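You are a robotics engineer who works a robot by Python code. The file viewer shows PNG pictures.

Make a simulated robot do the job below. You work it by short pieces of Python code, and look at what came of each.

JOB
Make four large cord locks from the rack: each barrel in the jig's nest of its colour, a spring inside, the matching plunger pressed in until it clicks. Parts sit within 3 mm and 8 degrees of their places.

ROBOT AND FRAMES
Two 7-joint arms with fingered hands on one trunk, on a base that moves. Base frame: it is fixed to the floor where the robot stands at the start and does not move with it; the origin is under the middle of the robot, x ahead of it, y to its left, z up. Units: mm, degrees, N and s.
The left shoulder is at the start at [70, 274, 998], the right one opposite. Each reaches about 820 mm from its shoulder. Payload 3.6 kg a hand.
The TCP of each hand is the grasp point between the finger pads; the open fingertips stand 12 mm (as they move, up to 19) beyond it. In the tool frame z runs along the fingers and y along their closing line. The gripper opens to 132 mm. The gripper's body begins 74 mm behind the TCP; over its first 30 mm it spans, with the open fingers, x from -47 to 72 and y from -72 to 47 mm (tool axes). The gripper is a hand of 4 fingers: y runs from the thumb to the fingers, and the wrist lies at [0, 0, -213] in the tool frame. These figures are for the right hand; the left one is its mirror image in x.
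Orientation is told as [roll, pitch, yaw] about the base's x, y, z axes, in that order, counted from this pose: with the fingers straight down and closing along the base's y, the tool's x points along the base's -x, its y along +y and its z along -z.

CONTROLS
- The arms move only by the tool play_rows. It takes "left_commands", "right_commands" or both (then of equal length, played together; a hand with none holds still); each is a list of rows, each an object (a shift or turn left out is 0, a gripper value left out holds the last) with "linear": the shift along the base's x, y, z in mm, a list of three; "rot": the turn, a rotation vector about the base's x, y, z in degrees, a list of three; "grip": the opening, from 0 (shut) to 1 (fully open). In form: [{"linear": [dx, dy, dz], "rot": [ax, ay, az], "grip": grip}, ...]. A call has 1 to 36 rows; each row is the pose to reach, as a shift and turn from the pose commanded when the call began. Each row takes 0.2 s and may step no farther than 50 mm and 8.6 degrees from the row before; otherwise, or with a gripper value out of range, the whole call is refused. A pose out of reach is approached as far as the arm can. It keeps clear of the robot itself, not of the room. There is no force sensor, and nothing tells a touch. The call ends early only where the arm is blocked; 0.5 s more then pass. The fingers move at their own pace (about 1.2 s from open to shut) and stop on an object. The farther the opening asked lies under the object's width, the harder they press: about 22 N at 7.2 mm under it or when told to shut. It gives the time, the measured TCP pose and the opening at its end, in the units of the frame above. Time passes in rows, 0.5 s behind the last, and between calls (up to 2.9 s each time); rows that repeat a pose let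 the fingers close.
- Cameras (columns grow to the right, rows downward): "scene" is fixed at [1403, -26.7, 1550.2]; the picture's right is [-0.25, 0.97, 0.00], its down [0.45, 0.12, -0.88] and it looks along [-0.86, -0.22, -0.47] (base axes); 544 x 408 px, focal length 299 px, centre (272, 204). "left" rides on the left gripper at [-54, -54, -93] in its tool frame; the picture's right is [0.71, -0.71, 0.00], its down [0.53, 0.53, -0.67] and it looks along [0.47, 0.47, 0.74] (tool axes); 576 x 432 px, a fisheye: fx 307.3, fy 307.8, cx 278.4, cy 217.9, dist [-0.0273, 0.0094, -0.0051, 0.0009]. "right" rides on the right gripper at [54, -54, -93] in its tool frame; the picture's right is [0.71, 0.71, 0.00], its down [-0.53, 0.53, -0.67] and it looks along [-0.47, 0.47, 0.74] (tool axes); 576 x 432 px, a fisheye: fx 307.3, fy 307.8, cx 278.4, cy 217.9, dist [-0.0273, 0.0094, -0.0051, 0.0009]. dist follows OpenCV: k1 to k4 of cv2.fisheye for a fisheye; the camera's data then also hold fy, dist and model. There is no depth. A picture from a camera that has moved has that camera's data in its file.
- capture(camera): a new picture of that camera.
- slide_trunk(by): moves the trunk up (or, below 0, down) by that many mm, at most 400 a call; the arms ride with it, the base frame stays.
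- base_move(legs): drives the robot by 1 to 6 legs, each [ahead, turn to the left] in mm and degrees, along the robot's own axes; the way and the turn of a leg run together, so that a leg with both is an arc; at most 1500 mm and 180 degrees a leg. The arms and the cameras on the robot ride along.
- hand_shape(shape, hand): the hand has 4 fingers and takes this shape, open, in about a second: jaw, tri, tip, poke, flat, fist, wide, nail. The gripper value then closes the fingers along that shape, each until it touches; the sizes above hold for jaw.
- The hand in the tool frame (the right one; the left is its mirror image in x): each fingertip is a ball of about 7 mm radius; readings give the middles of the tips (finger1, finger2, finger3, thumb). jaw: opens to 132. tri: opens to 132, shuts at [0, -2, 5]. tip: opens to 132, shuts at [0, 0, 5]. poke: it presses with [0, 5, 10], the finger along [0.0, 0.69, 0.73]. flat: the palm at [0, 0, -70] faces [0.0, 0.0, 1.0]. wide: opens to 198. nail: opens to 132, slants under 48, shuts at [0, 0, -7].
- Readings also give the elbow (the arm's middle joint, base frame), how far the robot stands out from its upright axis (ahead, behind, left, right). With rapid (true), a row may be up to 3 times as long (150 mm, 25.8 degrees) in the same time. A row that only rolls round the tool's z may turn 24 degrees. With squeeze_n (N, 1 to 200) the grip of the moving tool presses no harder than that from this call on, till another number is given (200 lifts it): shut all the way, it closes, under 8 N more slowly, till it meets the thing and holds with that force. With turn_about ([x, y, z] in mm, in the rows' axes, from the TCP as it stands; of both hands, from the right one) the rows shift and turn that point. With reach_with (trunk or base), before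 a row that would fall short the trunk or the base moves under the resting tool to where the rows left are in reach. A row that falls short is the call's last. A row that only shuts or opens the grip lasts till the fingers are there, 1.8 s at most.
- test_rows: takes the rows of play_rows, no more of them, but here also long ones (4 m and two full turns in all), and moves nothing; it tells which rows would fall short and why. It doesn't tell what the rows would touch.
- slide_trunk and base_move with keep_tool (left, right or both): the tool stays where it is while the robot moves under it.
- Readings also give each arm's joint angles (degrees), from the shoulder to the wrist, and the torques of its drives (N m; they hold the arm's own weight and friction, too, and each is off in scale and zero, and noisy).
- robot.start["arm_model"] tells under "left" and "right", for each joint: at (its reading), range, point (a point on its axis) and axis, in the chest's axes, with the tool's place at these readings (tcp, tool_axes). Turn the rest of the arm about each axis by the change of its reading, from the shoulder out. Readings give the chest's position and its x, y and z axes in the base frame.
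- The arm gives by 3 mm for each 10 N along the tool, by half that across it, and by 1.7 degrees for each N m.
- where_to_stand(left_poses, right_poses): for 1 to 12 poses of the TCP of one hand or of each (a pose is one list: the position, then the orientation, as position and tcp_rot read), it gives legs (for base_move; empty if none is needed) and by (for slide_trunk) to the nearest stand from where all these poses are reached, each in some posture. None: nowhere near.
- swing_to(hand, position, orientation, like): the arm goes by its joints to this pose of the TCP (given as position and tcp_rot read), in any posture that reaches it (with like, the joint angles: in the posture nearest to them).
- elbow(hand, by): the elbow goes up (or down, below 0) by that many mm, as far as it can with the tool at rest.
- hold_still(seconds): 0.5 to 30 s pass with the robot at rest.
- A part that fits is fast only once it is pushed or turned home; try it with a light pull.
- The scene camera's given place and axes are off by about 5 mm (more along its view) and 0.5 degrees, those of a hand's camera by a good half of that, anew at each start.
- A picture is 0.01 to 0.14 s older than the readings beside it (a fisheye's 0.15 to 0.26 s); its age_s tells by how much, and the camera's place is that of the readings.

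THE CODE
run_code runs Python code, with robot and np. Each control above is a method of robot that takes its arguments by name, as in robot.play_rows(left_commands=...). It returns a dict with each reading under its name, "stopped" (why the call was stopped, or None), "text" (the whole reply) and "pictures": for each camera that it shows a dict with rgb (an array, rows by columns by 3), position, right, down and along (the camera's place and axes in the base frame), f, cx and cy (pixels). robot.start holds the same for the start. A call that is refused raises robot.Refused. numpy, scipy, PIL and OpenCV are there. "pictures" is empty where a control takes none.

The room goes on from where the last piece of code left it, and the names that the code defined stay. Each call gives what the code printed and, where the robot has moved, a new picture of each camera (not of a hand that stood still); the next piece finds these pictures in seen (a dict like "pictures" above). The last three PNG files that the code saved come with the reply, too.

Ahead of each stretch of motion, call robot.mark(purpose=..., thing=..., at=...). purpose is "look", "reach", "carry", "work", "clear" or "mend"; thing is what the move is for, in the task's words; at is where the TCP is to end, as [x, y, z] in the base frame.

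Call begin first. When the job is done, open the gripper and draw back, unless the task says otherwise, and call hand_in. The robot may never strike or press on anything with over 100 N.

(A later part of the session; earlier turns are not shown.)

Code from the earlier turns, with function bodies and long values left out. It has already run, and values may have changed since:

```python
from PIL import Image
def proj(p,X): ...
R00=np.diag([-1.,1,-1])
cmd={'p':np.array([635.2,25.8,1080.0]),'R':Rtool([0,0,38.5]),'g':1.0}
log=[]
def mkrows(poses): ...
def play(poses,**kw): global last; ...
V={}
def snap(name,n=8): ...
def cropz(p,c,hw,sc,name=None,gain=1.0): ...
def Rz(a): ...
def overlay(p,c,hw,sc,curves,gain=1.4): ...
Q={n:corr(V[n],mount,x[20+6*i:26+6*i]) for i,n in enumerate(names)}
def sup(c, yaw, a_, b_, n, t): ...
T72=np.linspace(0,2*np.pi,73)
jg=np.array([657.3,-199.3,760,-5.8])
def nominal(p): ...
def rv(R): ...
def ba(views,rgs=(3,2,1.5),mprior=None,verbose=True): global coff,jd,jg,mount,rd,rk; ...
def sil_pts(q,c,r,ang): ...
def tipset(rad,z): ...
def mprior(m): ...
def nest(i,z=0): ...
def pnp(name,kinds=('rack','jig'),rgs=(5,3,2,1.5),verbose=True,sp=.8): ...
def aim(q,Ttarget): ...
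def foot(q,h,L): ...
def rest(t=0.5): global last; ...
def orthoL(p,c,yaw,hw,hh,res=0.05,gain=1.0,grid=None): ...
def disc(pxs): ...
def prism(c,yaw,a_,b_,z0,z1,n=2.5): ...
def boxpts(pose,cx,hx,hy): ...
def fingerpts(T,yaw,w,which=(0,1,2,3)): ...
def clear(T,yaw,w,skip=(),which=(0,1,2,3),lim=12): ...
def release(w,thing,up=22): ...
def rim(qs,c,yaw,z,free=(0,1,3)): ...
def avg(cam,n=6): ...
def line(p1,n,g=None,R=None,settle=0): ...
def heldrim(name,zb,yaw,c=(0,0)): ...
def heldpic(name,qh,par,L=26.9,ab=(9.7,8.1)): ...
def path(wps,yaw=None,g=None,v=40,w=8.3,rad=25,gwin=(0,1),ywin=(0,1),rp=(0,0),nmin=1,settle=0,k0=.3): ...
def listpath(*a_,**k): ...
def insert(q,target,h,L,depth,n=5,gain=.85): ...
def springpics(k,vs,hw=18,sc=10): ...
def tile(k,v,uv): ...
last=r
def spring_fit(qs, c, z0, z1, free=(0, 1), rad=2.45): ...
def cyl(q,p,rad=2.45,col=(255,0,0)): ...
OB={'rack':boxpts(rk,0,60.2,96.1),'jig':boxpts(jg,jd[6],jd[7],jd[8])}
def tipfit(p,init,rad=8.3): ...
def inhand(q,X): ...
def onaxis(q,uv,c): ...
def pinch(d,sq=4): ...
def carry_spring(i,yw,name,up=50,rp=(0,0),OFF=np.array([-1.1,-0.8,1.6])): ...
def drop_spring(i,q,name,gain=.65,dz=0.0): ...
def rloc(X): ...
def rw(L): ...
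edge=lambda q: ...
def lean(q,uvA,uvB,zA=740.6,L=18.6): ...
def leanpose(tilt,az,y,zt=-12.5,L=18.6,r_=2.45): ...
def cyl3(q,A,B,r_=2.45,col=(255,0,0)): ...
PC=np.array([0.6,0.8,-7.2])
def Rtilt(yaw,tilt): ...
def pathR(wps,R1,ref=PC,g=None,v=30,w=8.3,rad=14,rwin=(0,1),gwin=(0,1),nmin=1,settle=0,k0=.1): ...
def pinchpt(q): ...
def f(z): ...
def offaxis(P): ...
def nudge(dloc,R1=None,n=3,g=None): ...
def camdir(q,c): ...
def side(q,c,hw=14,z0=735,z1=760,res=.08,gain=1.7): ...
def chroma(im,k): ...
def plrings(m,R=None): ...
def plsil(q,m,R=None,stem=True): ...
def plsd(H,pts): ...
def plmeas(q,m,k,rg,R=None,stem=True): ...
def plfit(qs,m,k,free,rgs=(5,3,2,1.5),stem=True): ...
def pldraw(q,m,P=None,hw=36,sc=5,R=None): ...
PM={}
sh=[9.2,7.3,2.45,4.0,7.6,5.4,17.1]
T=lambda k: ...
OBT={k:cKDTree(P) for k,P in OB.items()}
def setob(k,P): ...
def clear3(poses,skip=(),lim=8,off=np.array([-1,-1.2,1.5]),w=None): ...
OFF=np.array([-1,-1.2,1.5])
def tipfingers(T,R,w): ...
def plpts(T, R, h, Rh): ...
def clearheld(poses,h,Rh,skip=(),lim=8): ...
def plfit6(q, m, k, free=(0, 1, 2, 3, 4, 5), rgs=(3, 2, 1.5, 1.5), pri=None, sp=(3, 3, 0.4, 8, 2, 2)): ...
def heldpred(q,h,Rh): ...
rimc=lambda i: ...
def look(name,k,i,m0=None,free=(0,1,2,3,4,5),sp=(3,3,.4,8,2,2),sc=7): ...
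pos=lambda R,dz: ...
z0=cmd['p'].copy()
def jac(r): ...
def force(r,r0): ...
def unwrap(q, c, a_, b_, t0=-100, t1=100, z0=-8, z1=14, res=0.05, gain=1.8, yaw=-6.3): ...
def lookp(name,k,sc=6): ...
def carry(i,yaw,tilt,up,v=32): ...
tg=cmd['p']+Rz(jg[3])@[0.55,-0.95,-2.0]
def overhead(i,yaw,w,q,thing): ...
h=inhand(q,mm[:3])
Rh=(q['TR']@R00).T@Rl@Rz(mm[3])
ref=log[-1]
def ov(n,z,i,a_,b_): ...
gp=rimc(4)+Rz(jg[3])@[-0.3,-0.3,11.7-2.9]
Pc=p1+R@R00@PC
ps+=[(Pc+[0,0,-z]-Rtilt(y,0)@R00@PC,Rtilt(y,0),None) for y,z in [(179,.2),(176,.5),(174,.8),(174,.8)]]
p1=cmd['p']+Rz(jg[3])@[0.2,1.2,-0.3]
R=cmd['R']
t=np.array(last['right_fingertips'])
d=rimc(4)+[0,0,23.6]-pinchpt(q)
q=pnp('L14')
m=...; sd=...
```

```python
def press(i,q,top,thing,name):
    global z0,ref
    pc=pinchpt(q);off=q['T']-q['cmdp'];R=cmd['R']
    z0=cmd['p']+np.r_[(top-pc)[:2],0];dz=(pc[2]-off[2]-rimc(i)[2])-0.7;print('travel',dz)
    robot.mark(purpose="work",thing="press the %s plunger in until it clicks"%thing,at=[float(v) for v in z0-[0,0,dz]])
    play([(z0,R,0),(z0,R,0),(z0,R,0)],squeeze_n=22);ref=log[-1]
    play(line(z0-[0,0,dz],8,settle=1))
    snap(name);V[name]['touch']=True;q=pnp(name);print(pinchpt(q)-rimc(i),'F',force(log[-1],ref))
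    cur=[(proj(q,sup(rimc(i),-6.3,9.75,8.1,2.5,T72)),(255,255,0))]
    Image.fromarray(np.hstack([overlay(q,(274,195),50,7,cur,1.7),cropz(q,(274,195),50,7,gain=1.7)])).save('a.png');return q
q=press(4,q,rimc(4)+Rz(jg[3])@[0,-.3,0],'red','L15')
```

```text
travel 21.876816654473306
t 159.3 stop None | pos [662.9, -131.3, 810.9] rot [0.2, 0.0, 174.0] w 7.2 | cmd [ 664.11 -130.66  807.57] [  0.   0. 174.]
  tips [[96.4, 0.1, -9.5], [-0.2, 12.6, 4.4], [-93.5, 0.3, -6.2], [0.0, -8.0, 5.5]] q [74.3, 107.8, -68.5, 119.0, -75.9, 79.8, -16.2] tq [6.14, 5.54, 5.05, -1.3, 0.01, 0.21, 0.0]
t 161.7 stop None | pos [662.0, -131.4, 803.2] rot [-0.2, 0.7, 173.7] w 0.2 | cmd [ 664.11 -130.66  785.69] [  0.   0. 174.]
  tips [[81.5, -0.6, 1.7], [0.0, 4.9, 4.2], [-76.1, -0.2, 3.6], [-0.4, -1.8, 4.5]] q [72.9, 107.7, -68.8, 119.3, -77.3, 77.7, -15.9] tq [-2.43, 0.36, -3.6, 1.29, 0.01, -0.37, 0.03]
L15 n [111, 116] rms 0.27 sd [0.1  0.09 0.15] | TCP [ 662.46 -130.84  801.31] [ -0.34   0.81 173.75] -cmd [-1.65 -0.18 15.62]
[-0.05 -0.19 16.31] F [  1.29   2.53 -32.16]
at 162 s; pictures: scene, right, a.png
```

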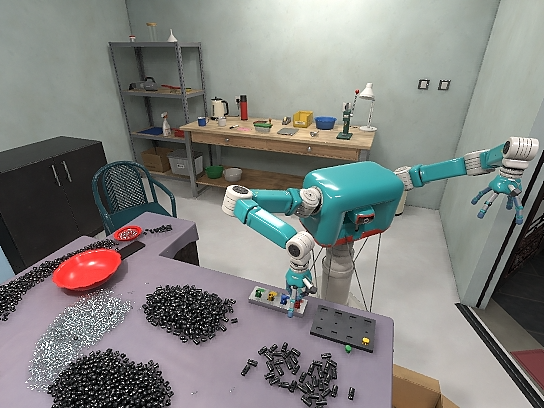

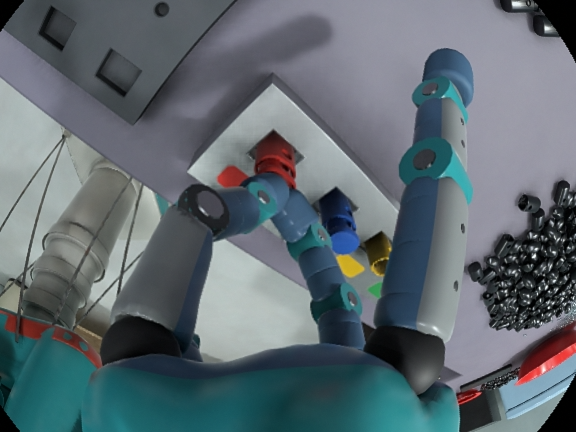

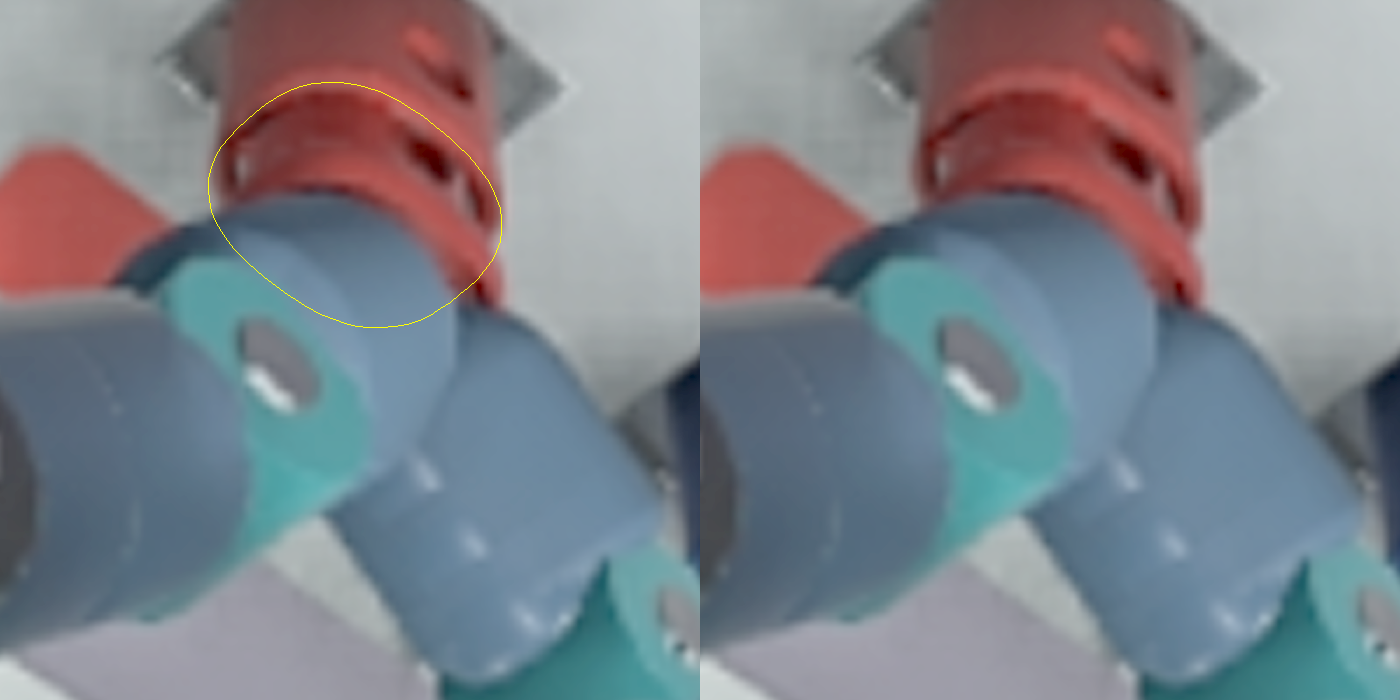

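```python
def unpress(i,k,name,w=27):
    robot.mark(purpose="work",thing="check the %s plunger with a light pull"%k,at=[float(v) for v in z0+[0,0,-13]])
    ps=line(z0+[0,0,-2],5,settle=2)
    ps=[(p,R,(0 if j<3 else w/132)) for j,(p,R,g) in enumerate(ps)]
    play(ps,squeeze_n=6)
    snap(name);q=pnp(name)
    m,sd,rm,nn,M=plfit([q],np.r_[rimc(i)+[0,0,11.1],174,sh],k,(0,1,3),rgs=(3,2,1.5),stem=False);print(Rz(-jg[3])@(m[:3]-rimc(i)),m[3],sd)
    Image.fromarray(np.hstack([ov(name,11.1,i,8.7,6.8),cropz(q,(274,190),50,4,gain=1.5)])).save('b.png')
    return q,m
q,m=unpress(4,'red','L16')
```

```text
t 163.6 stop None | pos [661.4, -132.3, 807.8] rot [0.2, 0.0, 174.1] w 27.0 | cmd [ 664.11 -130.66  805.57] [  0.   0. 174.]
  tips [[92.7, 0.3, -5.8], [-0.2, 20.1, 5.4], [-92.0, 0.5, -5.9], [0.3, -20.4, 4.9]] q [73.4, 107.8, -68.0, 119.0, -76.2, 79.3, -16.3] tq [6.08, 5.41, 4.82, -1.15, -0.03, 0.18, 0.1]
L16 n [106, 144] rms 0.27 sd [0.11 0.11 0.14] | TCP [ 662.72 -131.48  806.52] [  0.05   0.07 173.83] -cmd [-1.39 -0.82  0.95]
[-0.01 -0.35 11.1 ] 186.6468713699413 [0.09 0.06 2.6 ]
at 164 s; pictures: scene, right, b.png
```

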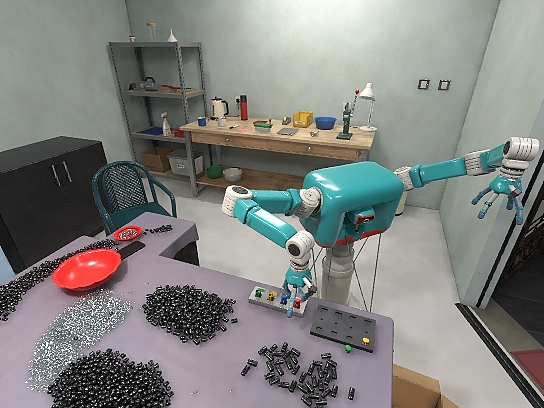

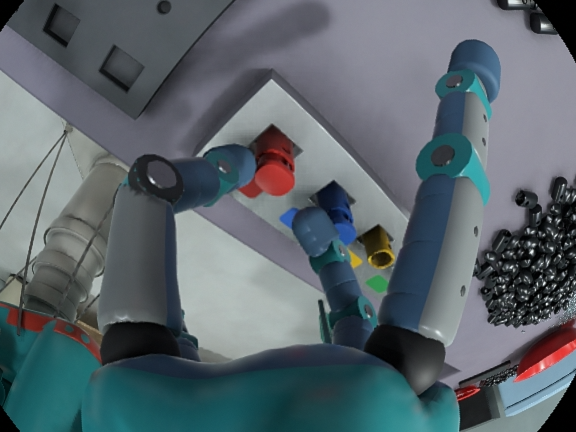

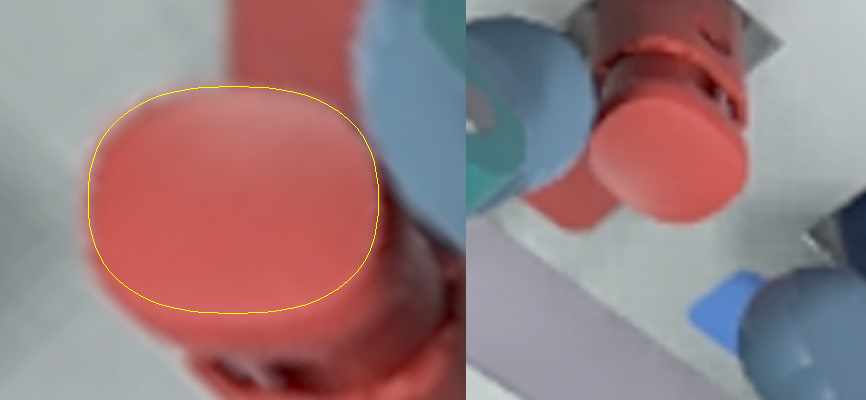

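```python
def pull(i,q,top,names,ws=(24,20,16.5,13,13),dy=0):
    global tg,gp
    gp=top+[0,0,-2.7];tg=cmd['p']+gp-pinchpt(q)+Rz(jg[3])@[0,dy,0];R=cmd['R']
    play(line(tg,4)+[(tg,R,w/132) for w in ws],squeeze_n=6)
    snap(names[0]);q=pnp(names[0]);print(pinchpt(q)-gp)
    play(line(tg+[0,0,4.5],3,settle=1))
    snap(names[1]);q=pnp(names[1]);print(pinchpt(q)-gp)
    Image.fromarray(np.hstack([overlay(Q[n],proj(Q[n],rimc(i)),44,7,[(proj(Q[n],sup(rimc(i),-6.3,9.75,8.1,2.5,T72)),(255,255,0))],gain=1.8) for n in names])).save('a.png');return q
q=pull(4,q,m[:3],['L17','L18'],dy=.4)
```

```text
t 166.2 stop None | pos [662.0, -130.8, 793.4] rot [0.2, 0.0, 174.1] w 22.0 | cmd [ 663.99 -129.74  792.44] [  0.   0. 174.]
  tips [[84.9, 0.3, 0.7], [0.1, 15.1, 3.0], [-81.3, 0.8, 2.1], [0.1, -15.0, 3.9]] q [72.0, 107.3, -68.8, 119.5, -77.5, 77.3, -15.7] tq [6.26, 6.15, 5.01, -1.15, 0.03, 0.18, 0.04]
L17 n [105, 120] rms 0.3 sd [0.09 0.09 0.14] | TCP [ 661.78 -130.81  793.11] [  0.05   0.08 173.84] -cmd [-2.21 -1.07  0.67]
[-0.78  0.14 -0.28]
t 167.1 stop None | pos [661.5, -130.8, 799.4] rot [0.2, 0.0, 174.1] w 22.0 | cmd [ 663.99 -129.74  796.94] [  0.   0. 174.]
  tips [[83.6, -0.6, -1.4], [0.1, 15.1, 3.0], [-80.5, 0.5, 1.9], [0.1, -15.0, 3.9]] q [72.4, 107.4, -68.3, 119.3, -77.0, 78.2, -15.8] tq [6.5, 5.82, 4.96, -1.03, 0.03, 0.24, 0.02]
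L18 n [103, 125] rms 0.25 sd [0.09 0.09 0.14] | TCP [ 661.31 -131.23  797.12] [  0.07   0.05 173.83] -cmd [-2.68 -1.49  0.18]
[-1.25 -0.27  3.73]
at 167 s; pictures: scene, right, a.png
```

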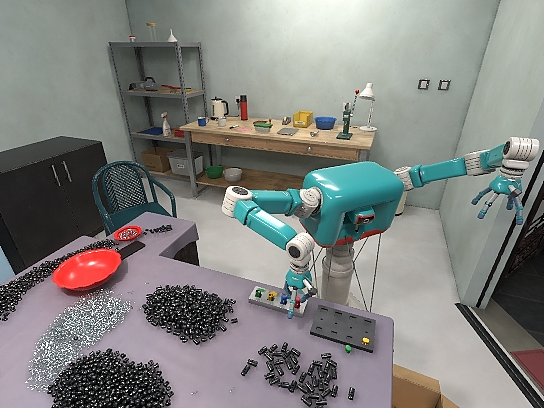

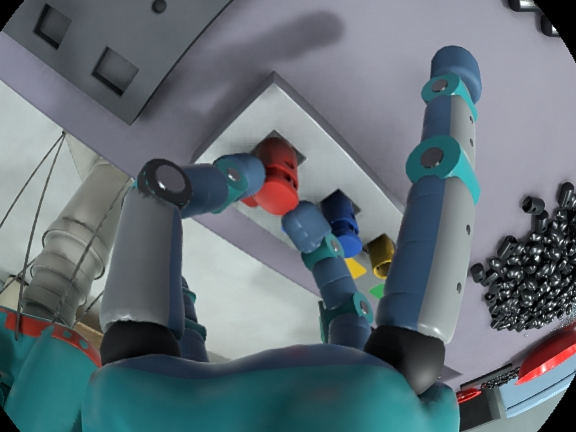

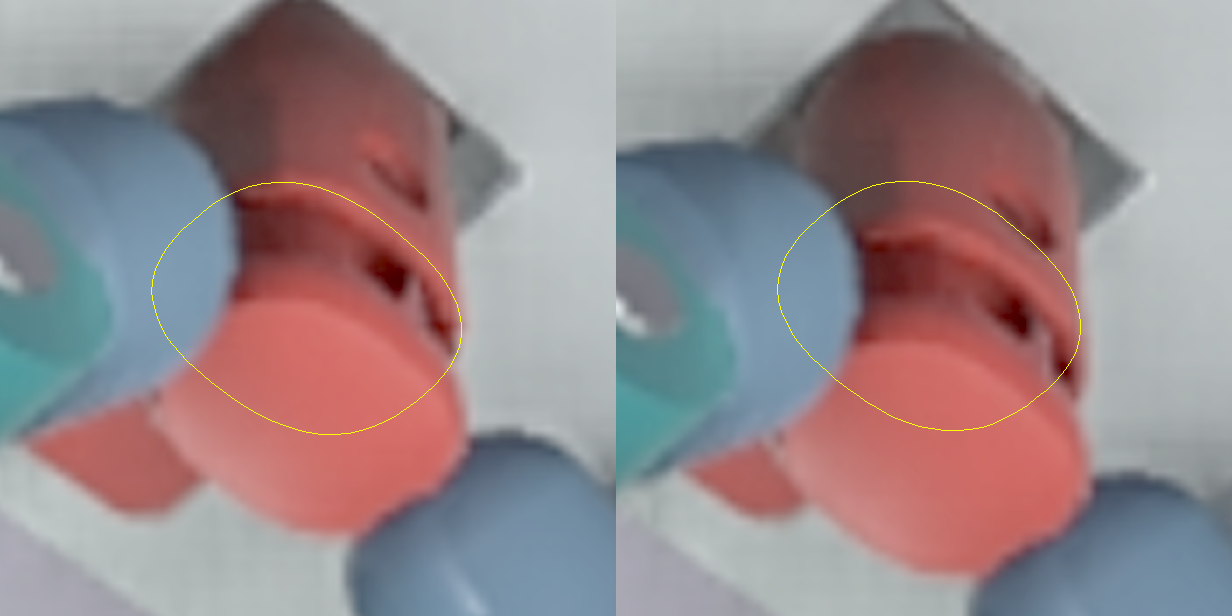

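```python
def setback(i,k,dl,w=30):
    p1=tg+Rz(jg[3])@np.array([dl[0],dl[1],-1.0]);R=cmd['R']
    robot.mark(purpose="work",thing="set the %s lock back in its nest"%k,at=[float(v) for v in p1])
    play(line(p1,3,settle=1))
    robot.mark(purpose="clear",thing="%s cord lock"%k,at=[float(v) for v in p1+[0,0,22]])
    play([(p1,R,w/132)])
    t=np.array(last['right_fingertips']);assert t[1,1]-t[3,1]>38,t
    setob('p'+k[0],prism(rimc(i),-6.3,9.2,7.3,778,789.2))
setback(4,'red',(.9,.3))
snap('L19');pnp('L19')
Rg=Rtilt(146,0);gr=PM['green'][:3]+[0,0,-2.2]
fin=[(gr-OFF-Rg@R00@PC,Rg,25/132)];print(clear3(fin),clear3(fin,w=0,skip=('green',)))
hov=gr-OFF+[0,0,17]
P0=cmd['p']+cmd['R']@R00@PC
ps=pathR([P0+[1,1,24],hov+[-12,-18,26],hov],Rg,g=25.5/132,gwin=(.4,1),v=38,rwin=(0.16,.92),settle=1,rad=18)
print(len(ps),clear3(ps))
assert min(v[0] for k,v in clear3(ps[1:],skip=('pr',),lim=30).items())>3
tr=robot.test_rows(right_commands=mkrows(ps+fin))['text'];print(tr);assert 'every row is in reach' in tr
robot.mark(purpose="reach",thing="green plunger",at=[float(v) for v in fin[0][0]])
play(ps);cmd['yaw']=146
q,m,gp=lookp('M1','green')
Image.fromarray(np.hstack([ov('L19',11.1,4,8.7,6.8),cropz(Q['L19'],(274,190),50,4,gain=1.5)])).save('b.png')
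```

```text
t 168.0 stop None | pos [663.7, -130.7, 793.2] rot [0.2, 0.0, 174.1] w 21.6 | cmd [ 664.92 -129.54  791.44] [  0.   0. 174.]
  tips [[83.6, -0.6, -1.4], [0.1, 15.1, 3.0], [-80.5, 0.5, 1.9], [0.1, -15.0, 3.9]] q [71.7, 107.1, -68.6, 119.1, -77.5, 77.4, -15.9] tq [5.96, 6.13, 4.79, -1.17, 0.01, 0.26, -0.03]
t 169.3 stop None | pos [663.7, -130.8, 793.3] rot [0.2, 0.0, 174.1] w 28.3 | cmd [ 664.92 -129.54  791.44] [  0.   0. 174.]
  tips [[92.6, -0.4, -6.6], [0.7, 20.6, 4.8], [-92.4, 0.8, -6.1], [-0.7, -21.8, 4.7]] q [71.8, 107.1, -68.6, 119.1, -77.5, 77.4, -15.9] tq [6.19, 6.15, 4.8, -1.03, -0.01, 0.23, 0.03]
L19 n [107, 123] rms 0.28 sd [0.08 0.1  0.14] | TCP [ 663.35 -130.84  792.67] [  0.05   0.08 173.86] -cmd [-1.57 -1.3   1.23]
{('rack', 'f2'): (3.5, 0), ('green', 'f2'): (2.0, 0), ('green', 'th'): (3.6, 0)} {('rack', 'f3'): (0.0, 0)}
12 {('pr', 'f2'): (6.6, 0)}
every row is in reach
right fingertips at the last pose, as now bent (base frame): [[857.0, -5.0, 769.0], [768.0, 29.0, 757.0], [704.0, 98.0, 767.0], [792.0, 64.0, 757.0]]
t 172.1 stop None | pos [779.8, 47.2, 778.2] rot [0.1, 0.0, 146.1] w 25.8 | cmd [781.69  47.42 776.89] [  0.   0. 146.]
  tips [[97.2, 0.2, -9.4], [-0.1, 19.3, 4.7], [-92.6, 0.5, -7.7], [0.6, -19.7, 5.4]] q [85.1, 66.9, -73.5, 73.4, -84.3, 87.1, 7.2] tq [14.04, 5.26, 4.8, -0.09, -0.06, 0.3, -0.03]
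M1 n [244, 74] rms 0.41 sd [0.19 0.15 0.26] | TCP [780.62  46.95 778.11] [  0.11  -0.12 145.99] -cmd [-1.07 -0.47  1.22]
[779.8   45.85 756.39 136.43] [0.05 0.04 0.88] 0.36217798143023505 [83]
pinch-target [-0.15  0.77 16.72] in hand [  0.01   1.32 -23.92]
at 172 s; pictures: scene, right, a.png, b.png
```

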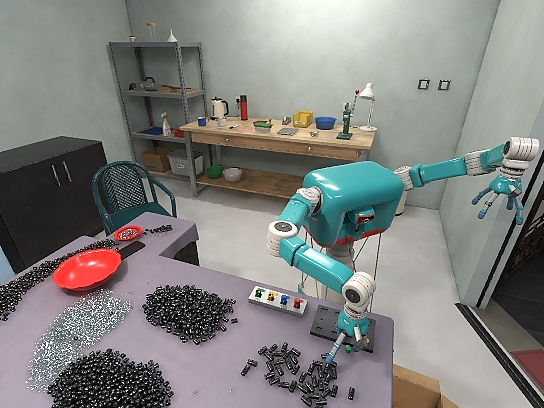

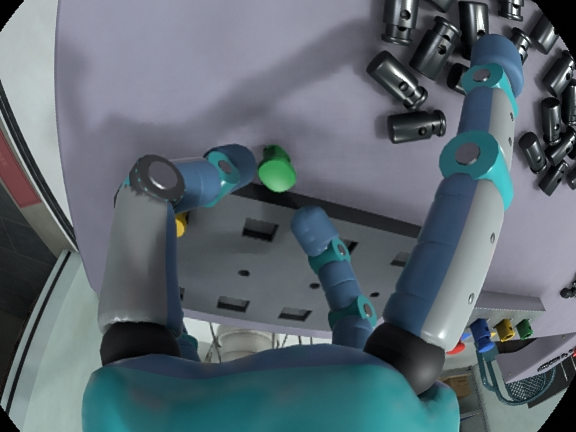

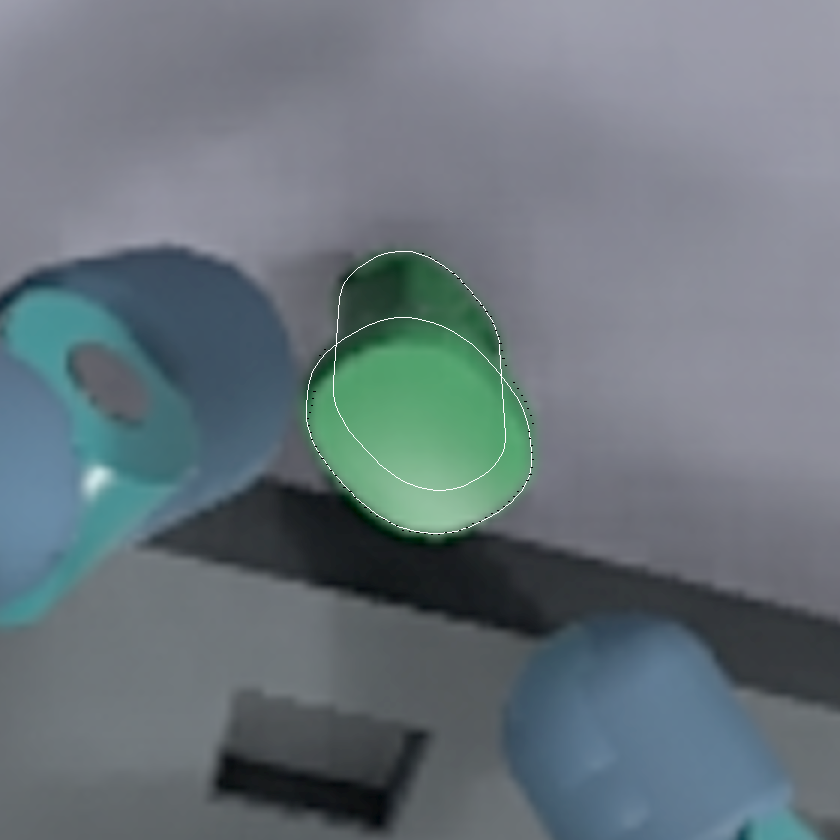

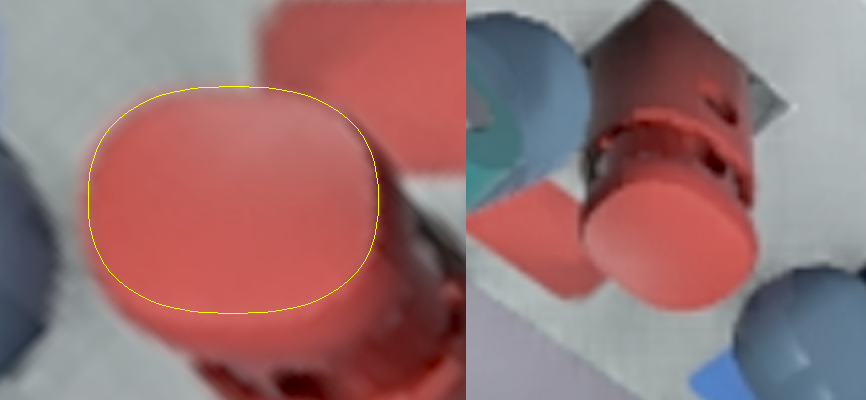

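```python
PM['green'][:2]=m[:2]
Pc=cmd['p']+cmd['R']@R00@PC+(gp-pinchpt(q))+[0.4,0.2,-0.7]
play(pathR([Pc],Rtilt(145,0),nmin=4,settle=1,k0=0));cmd['yaw']=145
q,m,gp=lookp('M2','green')
```

```text
t 173.2 stop None | pos [779.6, 45.5, 761.6] rot [0.2, 0.0, 145.2] w 25.8 | cmd [782.24  46.83 759.47] [  0.   0. 145.]
  tips [[97.2, 0.2, -9.4], [-0.1, 19.3, 4.7], [-92.6, 0.5, -7.7], [0.6, -19.7, 5.4]] q [83.5, 66.2, -73.9, 73.2, -84.9, 85.3, 8.1] tq [14.19, 5.91, 5.05, -0.17, 0.04, 0.15, 0.09]
M2 n [194, 75] rms 0.43 sd [0.24 0.13 0.27] | TCP [780.81  45.89 761.38] [  0.36  -0.09 145.11] -cmd [-1.43 -0.95  1.92]
[779.86  45.89 756.39 137.46] [0.05 0.05 1.05] 0.4309331610759903 [93]
pinch-target [-0.04 -0.35 -0.  ] in hand [ 0.77  0.49 -7.2 ]
at 173 s; pictures: scene, right, a.png
```

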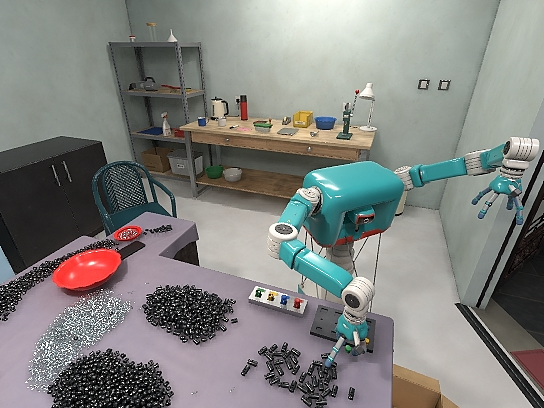

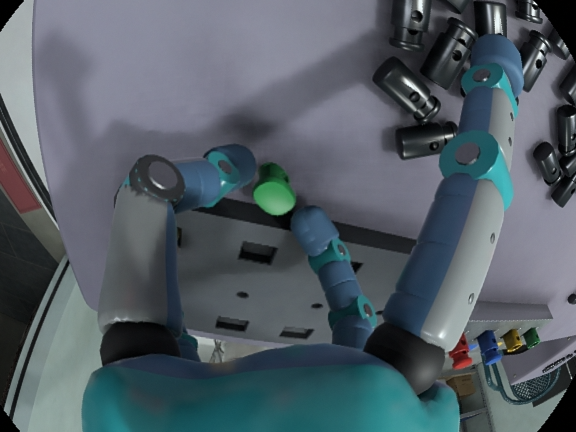

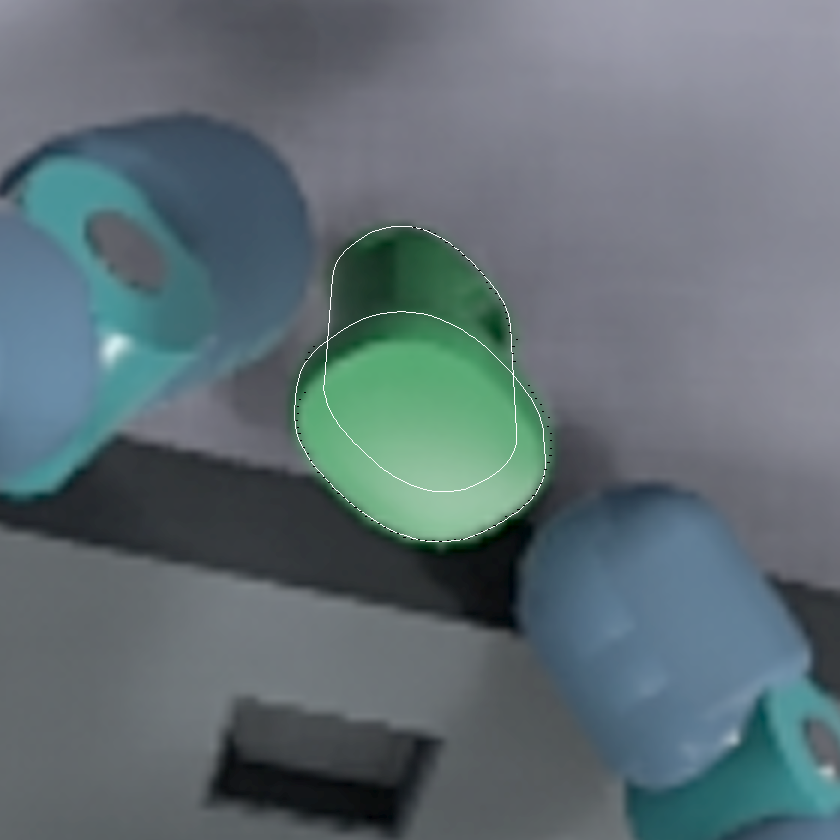

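```python
p1=cmd['p']+[0,0,-0.4];R=cmd['R']
robot.mark(purpose="carry",thing="green plunger into the green barrel",at=[float(v) for v in nest(1,32)])
ps=[(p1,R,w/132) for w in (22,18.5,15,13)]+[(p1+[0,0,z],R,13/132) for z in (1,5,13,22,26,26)]
play(ps,squeeze_n=4)
def inpinch(name,k,yaw0):
    global h,Rh
    snap(name);q=pnp(name)
    m0=np.r_[pinchpt(q)+[0,0,2.5],yaw0,sh]
    e,sd,mm,Rl,P=plfit6(q,m0,k,sp=(3,3,.6,15,5,5),rgs=(5,3,2,1.5));print(m0[:4],e,sd,len(P))
    h=inhand(q,mm[:3]);Rh=(q['TR']@R00).T@Rl@Rz(mm[3]);print(h,rv(Rh))
    Image.fromarray(pldraw(q,mm,P,hw=70,sc=6,R=Rl)).save('a.png');return q,e
q,e=inpinch('M3','green',143)
```

```text
t 175.8 stop None | pos [780.8, 46.0, 786.7] rot [0.1, 0.0, 145.1] w 20.8 | cmd [782.24  46.83 785.07] [  0.   0. 145.]
  tips [[82.2, 0.0, -0.4], [0.2, 14.3, 4.0], [-85.1, -0.5, -1.0], [-0.1, -15.2, 4.1]] q [85.7, 67.0, -73.1, 73.0, -84.1, 88.1, 7.9] tq [14.06, 5.68, 4.71, -0.26, 0.03, 0.23, -0.03]
M3 n [225, 74] rms 0.42 sd [0.19 0.15 0.24] | TCP [781.1   46.57 784.01] [  0.19  -0.02 145.04] -cmd [-1.15 -0.27 -1.06]
[780.13  46.24 779.31 143.  ] [780.11  47.18 780.24 143.39   2.9   -1.02] [0.5  0.15 0.45 1.56 1.07 1.45] 89
[ 1.16  0.05 -3.77] [-3.14 -0.85 -1.65]
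at 176 s; pictures: scene, right, a.png
```

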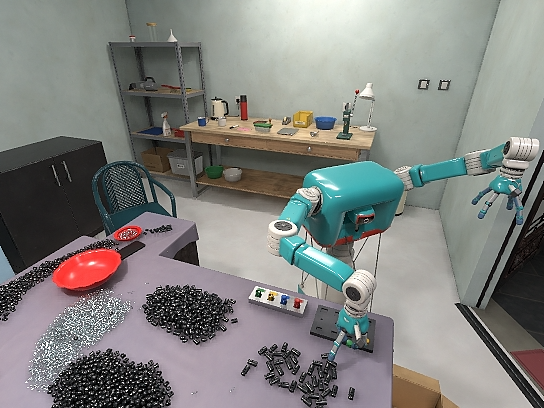

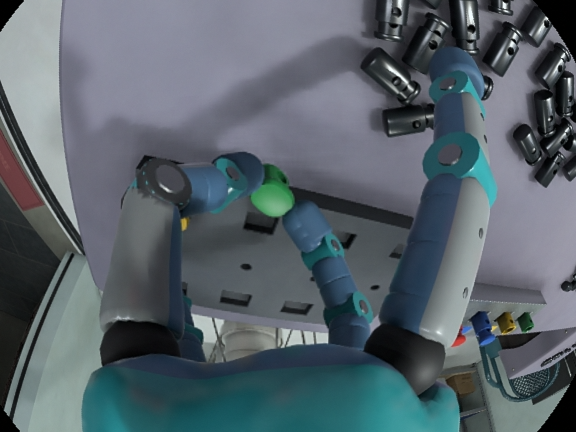

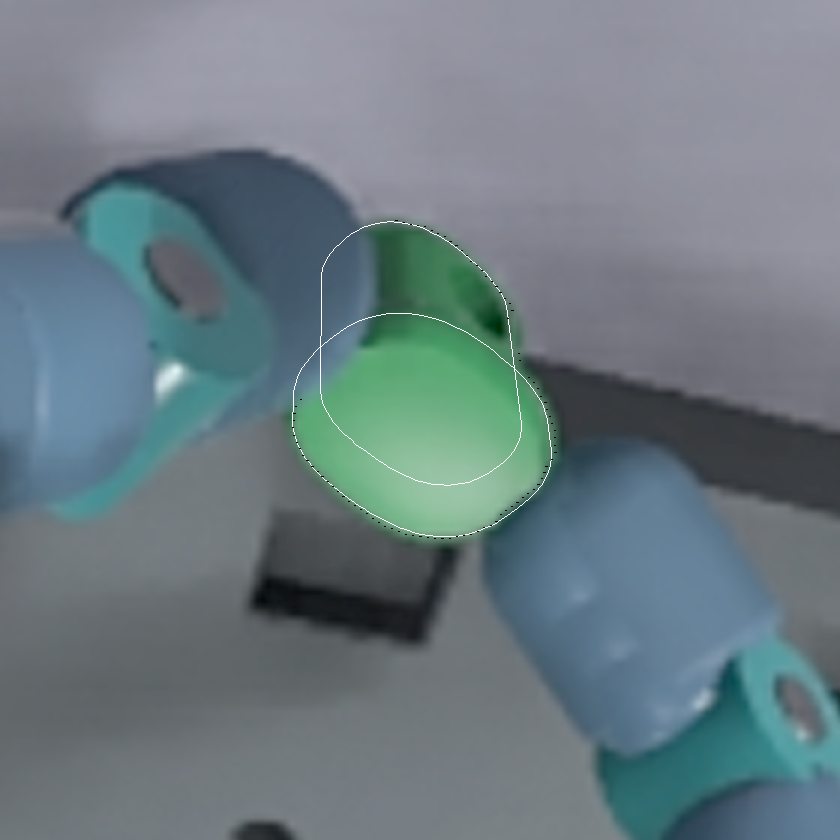

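```python
OB.pop('green');OBT.pop('green')
ps=carry(1,175.3,0,14,v=42)
play(ps);cmd['yaw']=175.3
def lookh(name,k,i,sp=(1.5,1.5,.4,4,2,2)):
    snap(name);q=pnp(name);m0=heldpred(q,h,Rh);Rw=q['TR']@R00@Rh;ln=rv(Rw@Rz(-m0[3]))
    print('pred foot-rim',Rz(-jg[3])@(m0[:3]+Rw@[0,0,-17.1]-rimc(i)),'top',Rz(-jg[3])@(m0[:3]-rimc(i)),m0[3],ln[:2])
    e,sd,mm,Rl,P=plfit6(q,m0,k,sp=sp,pri=np.r_[m0[:4],ln[:2]]);print('fit',e,sd,len(P))
    ft=mm[:3]+Rl@[0,0,-17.1];print('foot-rim',Rz(-jg[3])@(ft-rimc(i)),'top-rim',Rz(-jg[3])@(mm[:3]-rimc(i)))
    cur=[(proj(q,sup(rimc(i),-6.3,9.75,8.1,2.5,T72)),(255,255,0))]+[(np.vstack([uv[hh.vertices],uv[hh.vertices][:1]]),(255,255,255)) for hh,uv in plsil(q,mm,Rl)]
    c=proj(q,mm[:3]-[0,0,8])
    Image.fromarray(np.hstack([overlay(q,c,48,7,cur,1.7),cropz(q,c,48,7,gain=1.7)])).save('a.png')
    return q,e,mm,Rl
q,e,mm,Rl=lookh('M4','green',1)
```

```text
16 {} {'n1': (3.5, 15)}
t 179.1 stop None | pos [645.4, -275.4, 802.9] rot [0.1, 0.0, 175.3] w 19.9 | cmd [ 648.46 -273.99  801.17] [  0.    0.  175.3]
  tips [[82.2, 0.0, -0.4], [0.2, 14.3, 4.0], [-85.1, -0.5, -1.0], [-0.2, -16.5, 5.2]] q [73.7, 130.7, -83.7, 120.2, -71.8, 69.9, -43.1] tq [1.88, 4.92, 4.46, -1.32, 0.05, 0.28, 0.05]
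M4 n [0, 189] rms 0.23 sd [0.11 0.12 0.16] | TCP [ 646.19 -275.21  802.41] [  0.11  -0.03 175.21] -cmd [-2.27 -1.22  1.25]
pred foot-rim [-1.53  0.74  3.77] top [-1.26 -0.16 20.85] 173.58310893297795 [3.11 0.58]
fit [ 645.4  -274.7   798.75  172.78    2.43   -0.05] [0.28 0.28 0.34 1.51 1.33 0.75] 81
foot-rim [-1.    1.06  3.87] top-rim [-0.94  0.34 20.95]
at 179 s; pictures: scene, right, a.png
```

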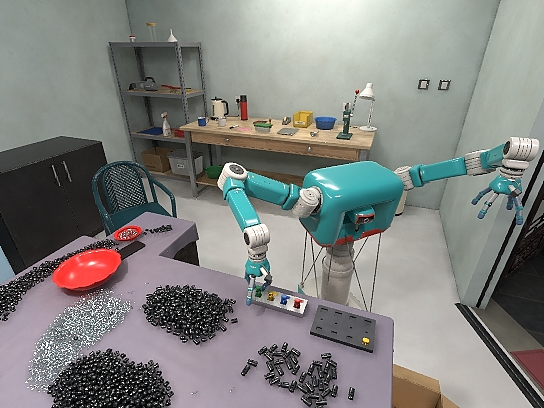

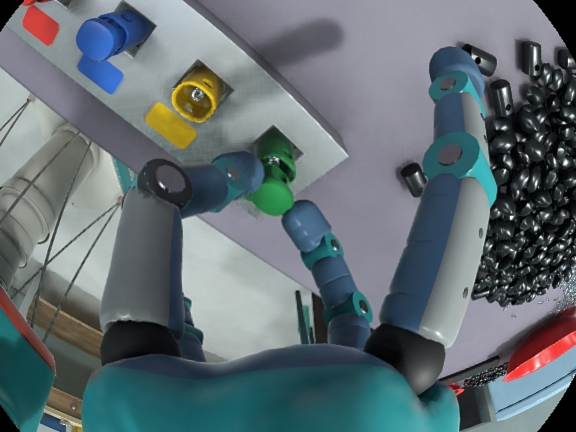

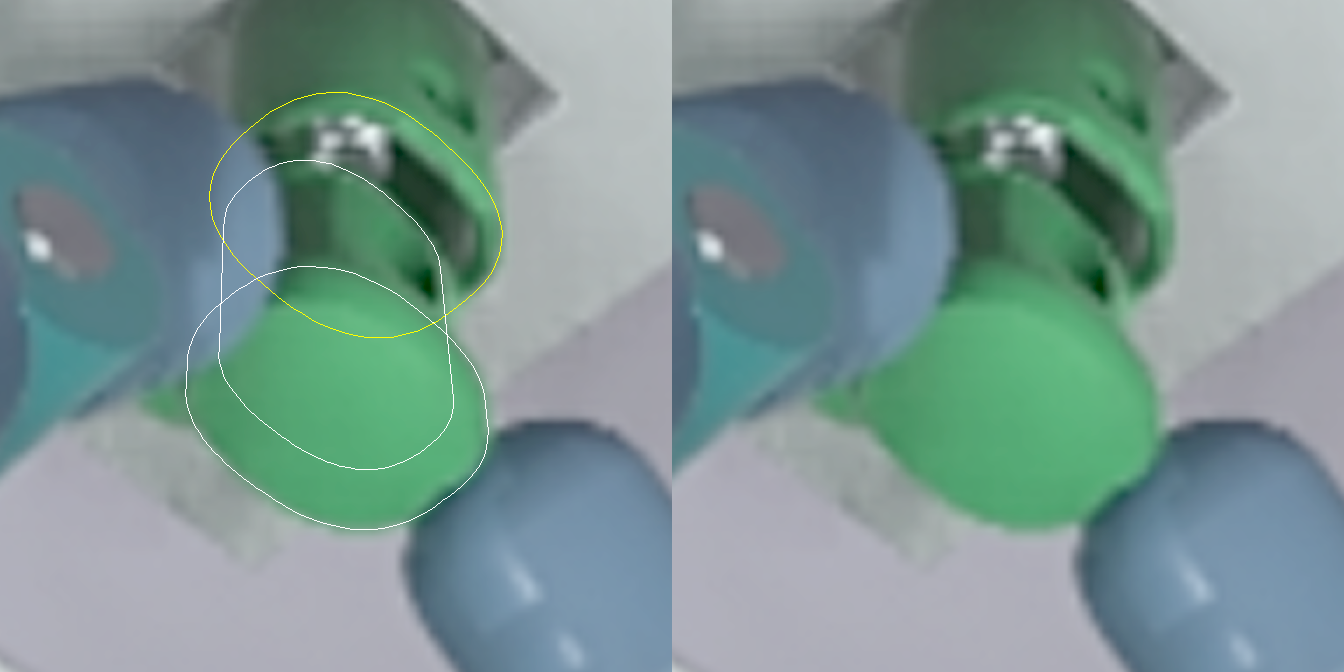

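```python
play(line(cmd['p']+Rz(jg[3])@[1.3,-0.55,-2.4],2,settle=1))
q,e,mm,Rl=lookh('M5','green',1)
```

```text
t 180.1 stop None | pos [647.7, -276.2, 802.8] rot [0.2, -0.1, 175.2] w 19.9 | cmd [ 649.69 -274.68  798.77] [  0.    0.  175.3]
  tips [[82.2, 0.0, -0.4], [0.2, 14.3, 4.0], [-86.6, 0.1, -1.5], [-0.2, -16.5, 5.2]] q [73.5, 130.3, -83.9, 119.8, -71.9, 69.6, -43.3] tq [2.27, 4.66, 4.77, -1.7, 0.06, 0.21, 0.04]
M5 n [0, 188] rms 0.27 sd [0.11 0.12 0.16] | TCP [ 647.04 -276.44  800.26] [  0.19  -0.08 175.15] -cmd [-2.65 -1.76  1.49]
pred foot-rim [-0.57 -0.42  1.62] top [-0.28 -1.3  18.69] 173.52029838394748 [3.03 0.63]
fit [ 646.41 -276.02  796.51  171.22    3.93    3.08] [0.28 0.3  0.38 1.92 1.72 1.57] 60
foot-rim [-0.84  0.21  1.69] top-rim [ 0.2  -0.86 18.72]
at 180 s; pictures: scene, a.png
```

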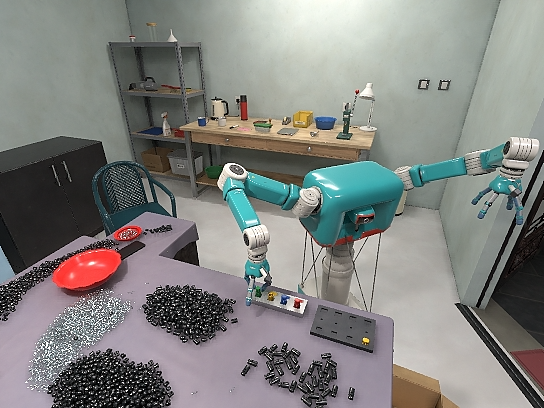

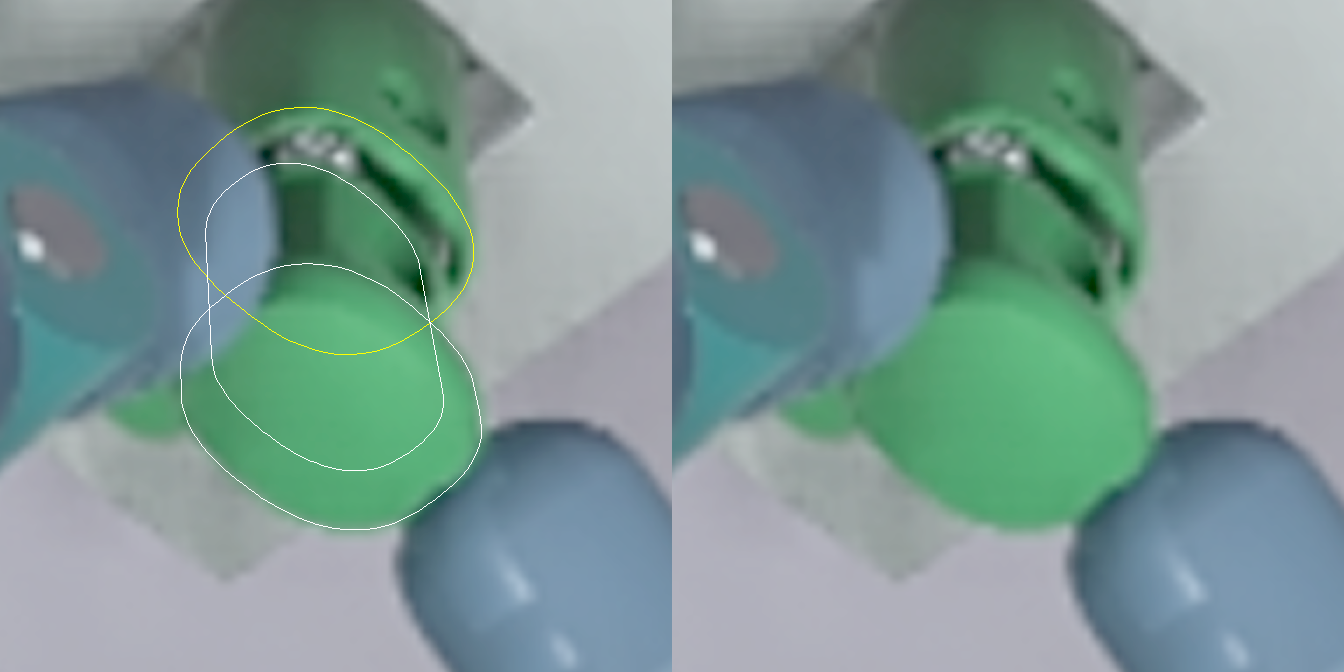

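```python
ref=log[-1];c0=cmd['p'].copy();R=cmd['R']
ps=[(c0+Rz(jg[3])@[x,y,-z],R,None) for x,y,z in [(.5,.15,.6),(.55,.2,2),(.5,.35,4),(.4,.55,6.2),(.3,.7,7.7),(.3,.7,8.2),(.3,.7,8.2)]]
play(ps)
q,e,mm,Rl=lookh('M6','green',1);print(force(log[-1],ref))
```

```text
t 181.6 stop None | pos [648.4, -275.0, 794.0] rot [0.1, -0.1, 175.2] w 19.9 | cmd [ 650.06 -274.02  790.57] [  0.    0.  175.3]
  tips [[82.2, 0.0, -0.4], [0.2, 14.3, 4.0], [-86.6, 0.1, -1.5], [0.4, -14.2, 3.9]] q [72.9, 129.6, -84.6, 119.7, -72.6, 68.2, -42.9] tq [1.6, 4.57, 3.7, -1.1, 0.03, 0.18, -0.01]
M6 n [0, 181] rms 0.26 sd [0.1  0.1  0.17] | TCP [ 648.77 -274.77  792.74] [  0.1   -0.03 175.1 ] -cmd [-1.29 -0.75  2.18]
pred foot-rim [ 0.99  1.47 -5.9 ] top [ 1.26  0.56 11.18] 173.4753771110789 [3.11 0.57]
fit [ 646.99 -275.27  789.13  173.12    3.75    3.32] [0.31 0.29 0.38 2.5  1.69 1.77] 51
foot-rim [-0.4   0.95 -5.7 ] top-rim [ 0.7  -0.05 11.34]
[ 0.06 -0.04 -3.9 ]
at 182 s; pictures: scene, right, a.png
```

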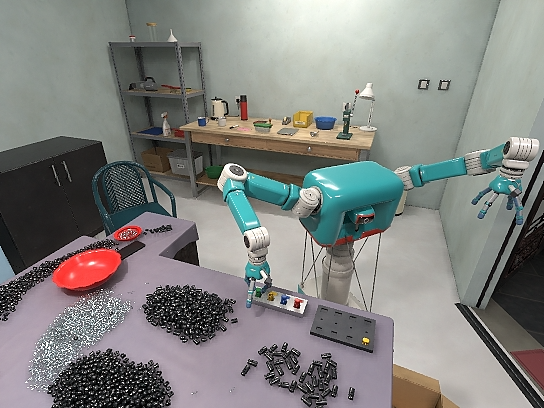

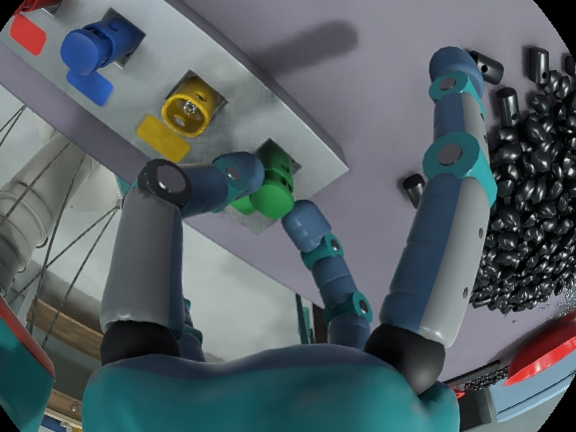

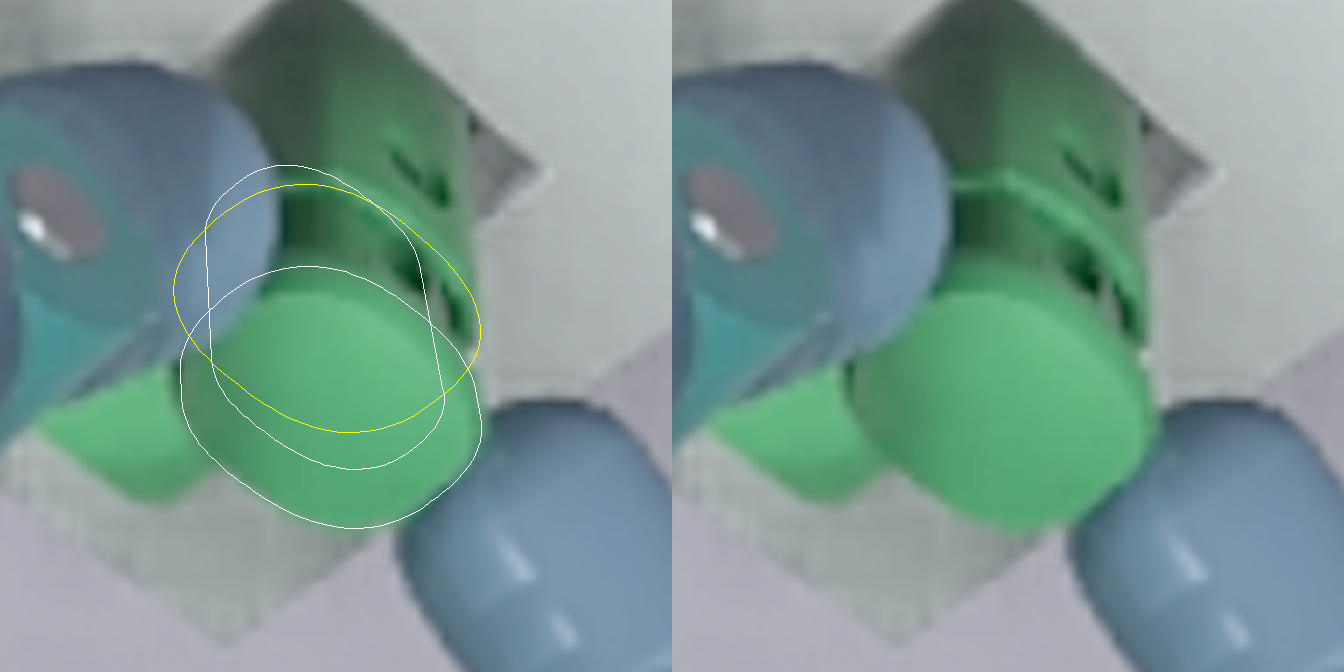

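```python
def letgo_over(i,k,q,name):
    R=cmd['R'];p1=cmd['p']+[0,0,0]
    d=rimc(i)+[0,0,23.3]-pinchpt(q);d[2]+=1.0
    robot.mark(purpose="reach",thing="head of the %s plunger, to press it"%k,at=[float(v) for v in cmd['p']+d])
    play([(p1,R,30/132)])
    t=np.array(last['right_fingertips']);assert t[1,1]-t[3,1]>38,t
    play(line(cmd['p']+d,4,settle=1))
    snap(name);q=pnp(name)
    m,sd,rm,nn,M=plfit([q],np.r_[rimc(i)+[0,0,11.4],174,sh],k,(0,1,3),rgs=(3,2,1.5),stem=False);print(Rz(-jg[3])@(m[:3]-rimc(i)),m[3],sd)
    print(pinchpt(q)-m[:3])
    Image.fromarray(np.hstack([ov(name,11.4,i,8.7,6.8),cropz(q,(274,190),50,4,gain=1.5)])).save('a.png');return q,m
q,m=letgo_over(1,'green',q,'M7')
```

```text
t 182.9 stop None | pos [649.2, -275.8, 792.8] rot [0.1, -0.1, 175.2] w 29.0 | cmd [ 650.06 -274.02  790.57] [  0.    0.  175.3]
  tips [[95.0, 0.4, -7.6], [0.7, 20.6, 5.2], [-93.3, 0.5, -5.7], [0.4, -21.6, 5.8]] q [72.9, 129.5, -84.7, 119.7, -72.6, 68.1, -42.8] tq [2.13, 5.46, 4.34, -1.37, -0.02, 0.15, 0.09]
t 184.4 stop None | pos [646.4, -276.3, 810.9] rot [0.1, -0.1, 175.2] w 29.0 | cmd [ 648.26 -273.63  807.12] [  0.    0.  175.3]
  tips [[95.4, 0.7, -9.6], [0.7, 20.6, 5.2], [-93.3, 0.5, -5.7], [0.4, -21.6, 5.8]] q [73.5, 130.8, -82.4, 119.8, -71.2, 70.8, -43.2] tq [2.25, 4.84, 4.6, -1.28, -0.02, 0.21, 0.05]
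M7 n [0, 203] rms 0.22 sd [0.12 0.13 0.17] | TCP [ 646.54 -275.22  808.09] [  0.14  -0.02 175.13] -cmd [-1.72 -1.59  0.97]
[-0.43 -0.48 11.4 ] 181.43818420040466 [0.12 0.1  3.82]
[ 0.06 -0.42 11.7 ]
at 184 s; pictures: scene, right, a.png
```

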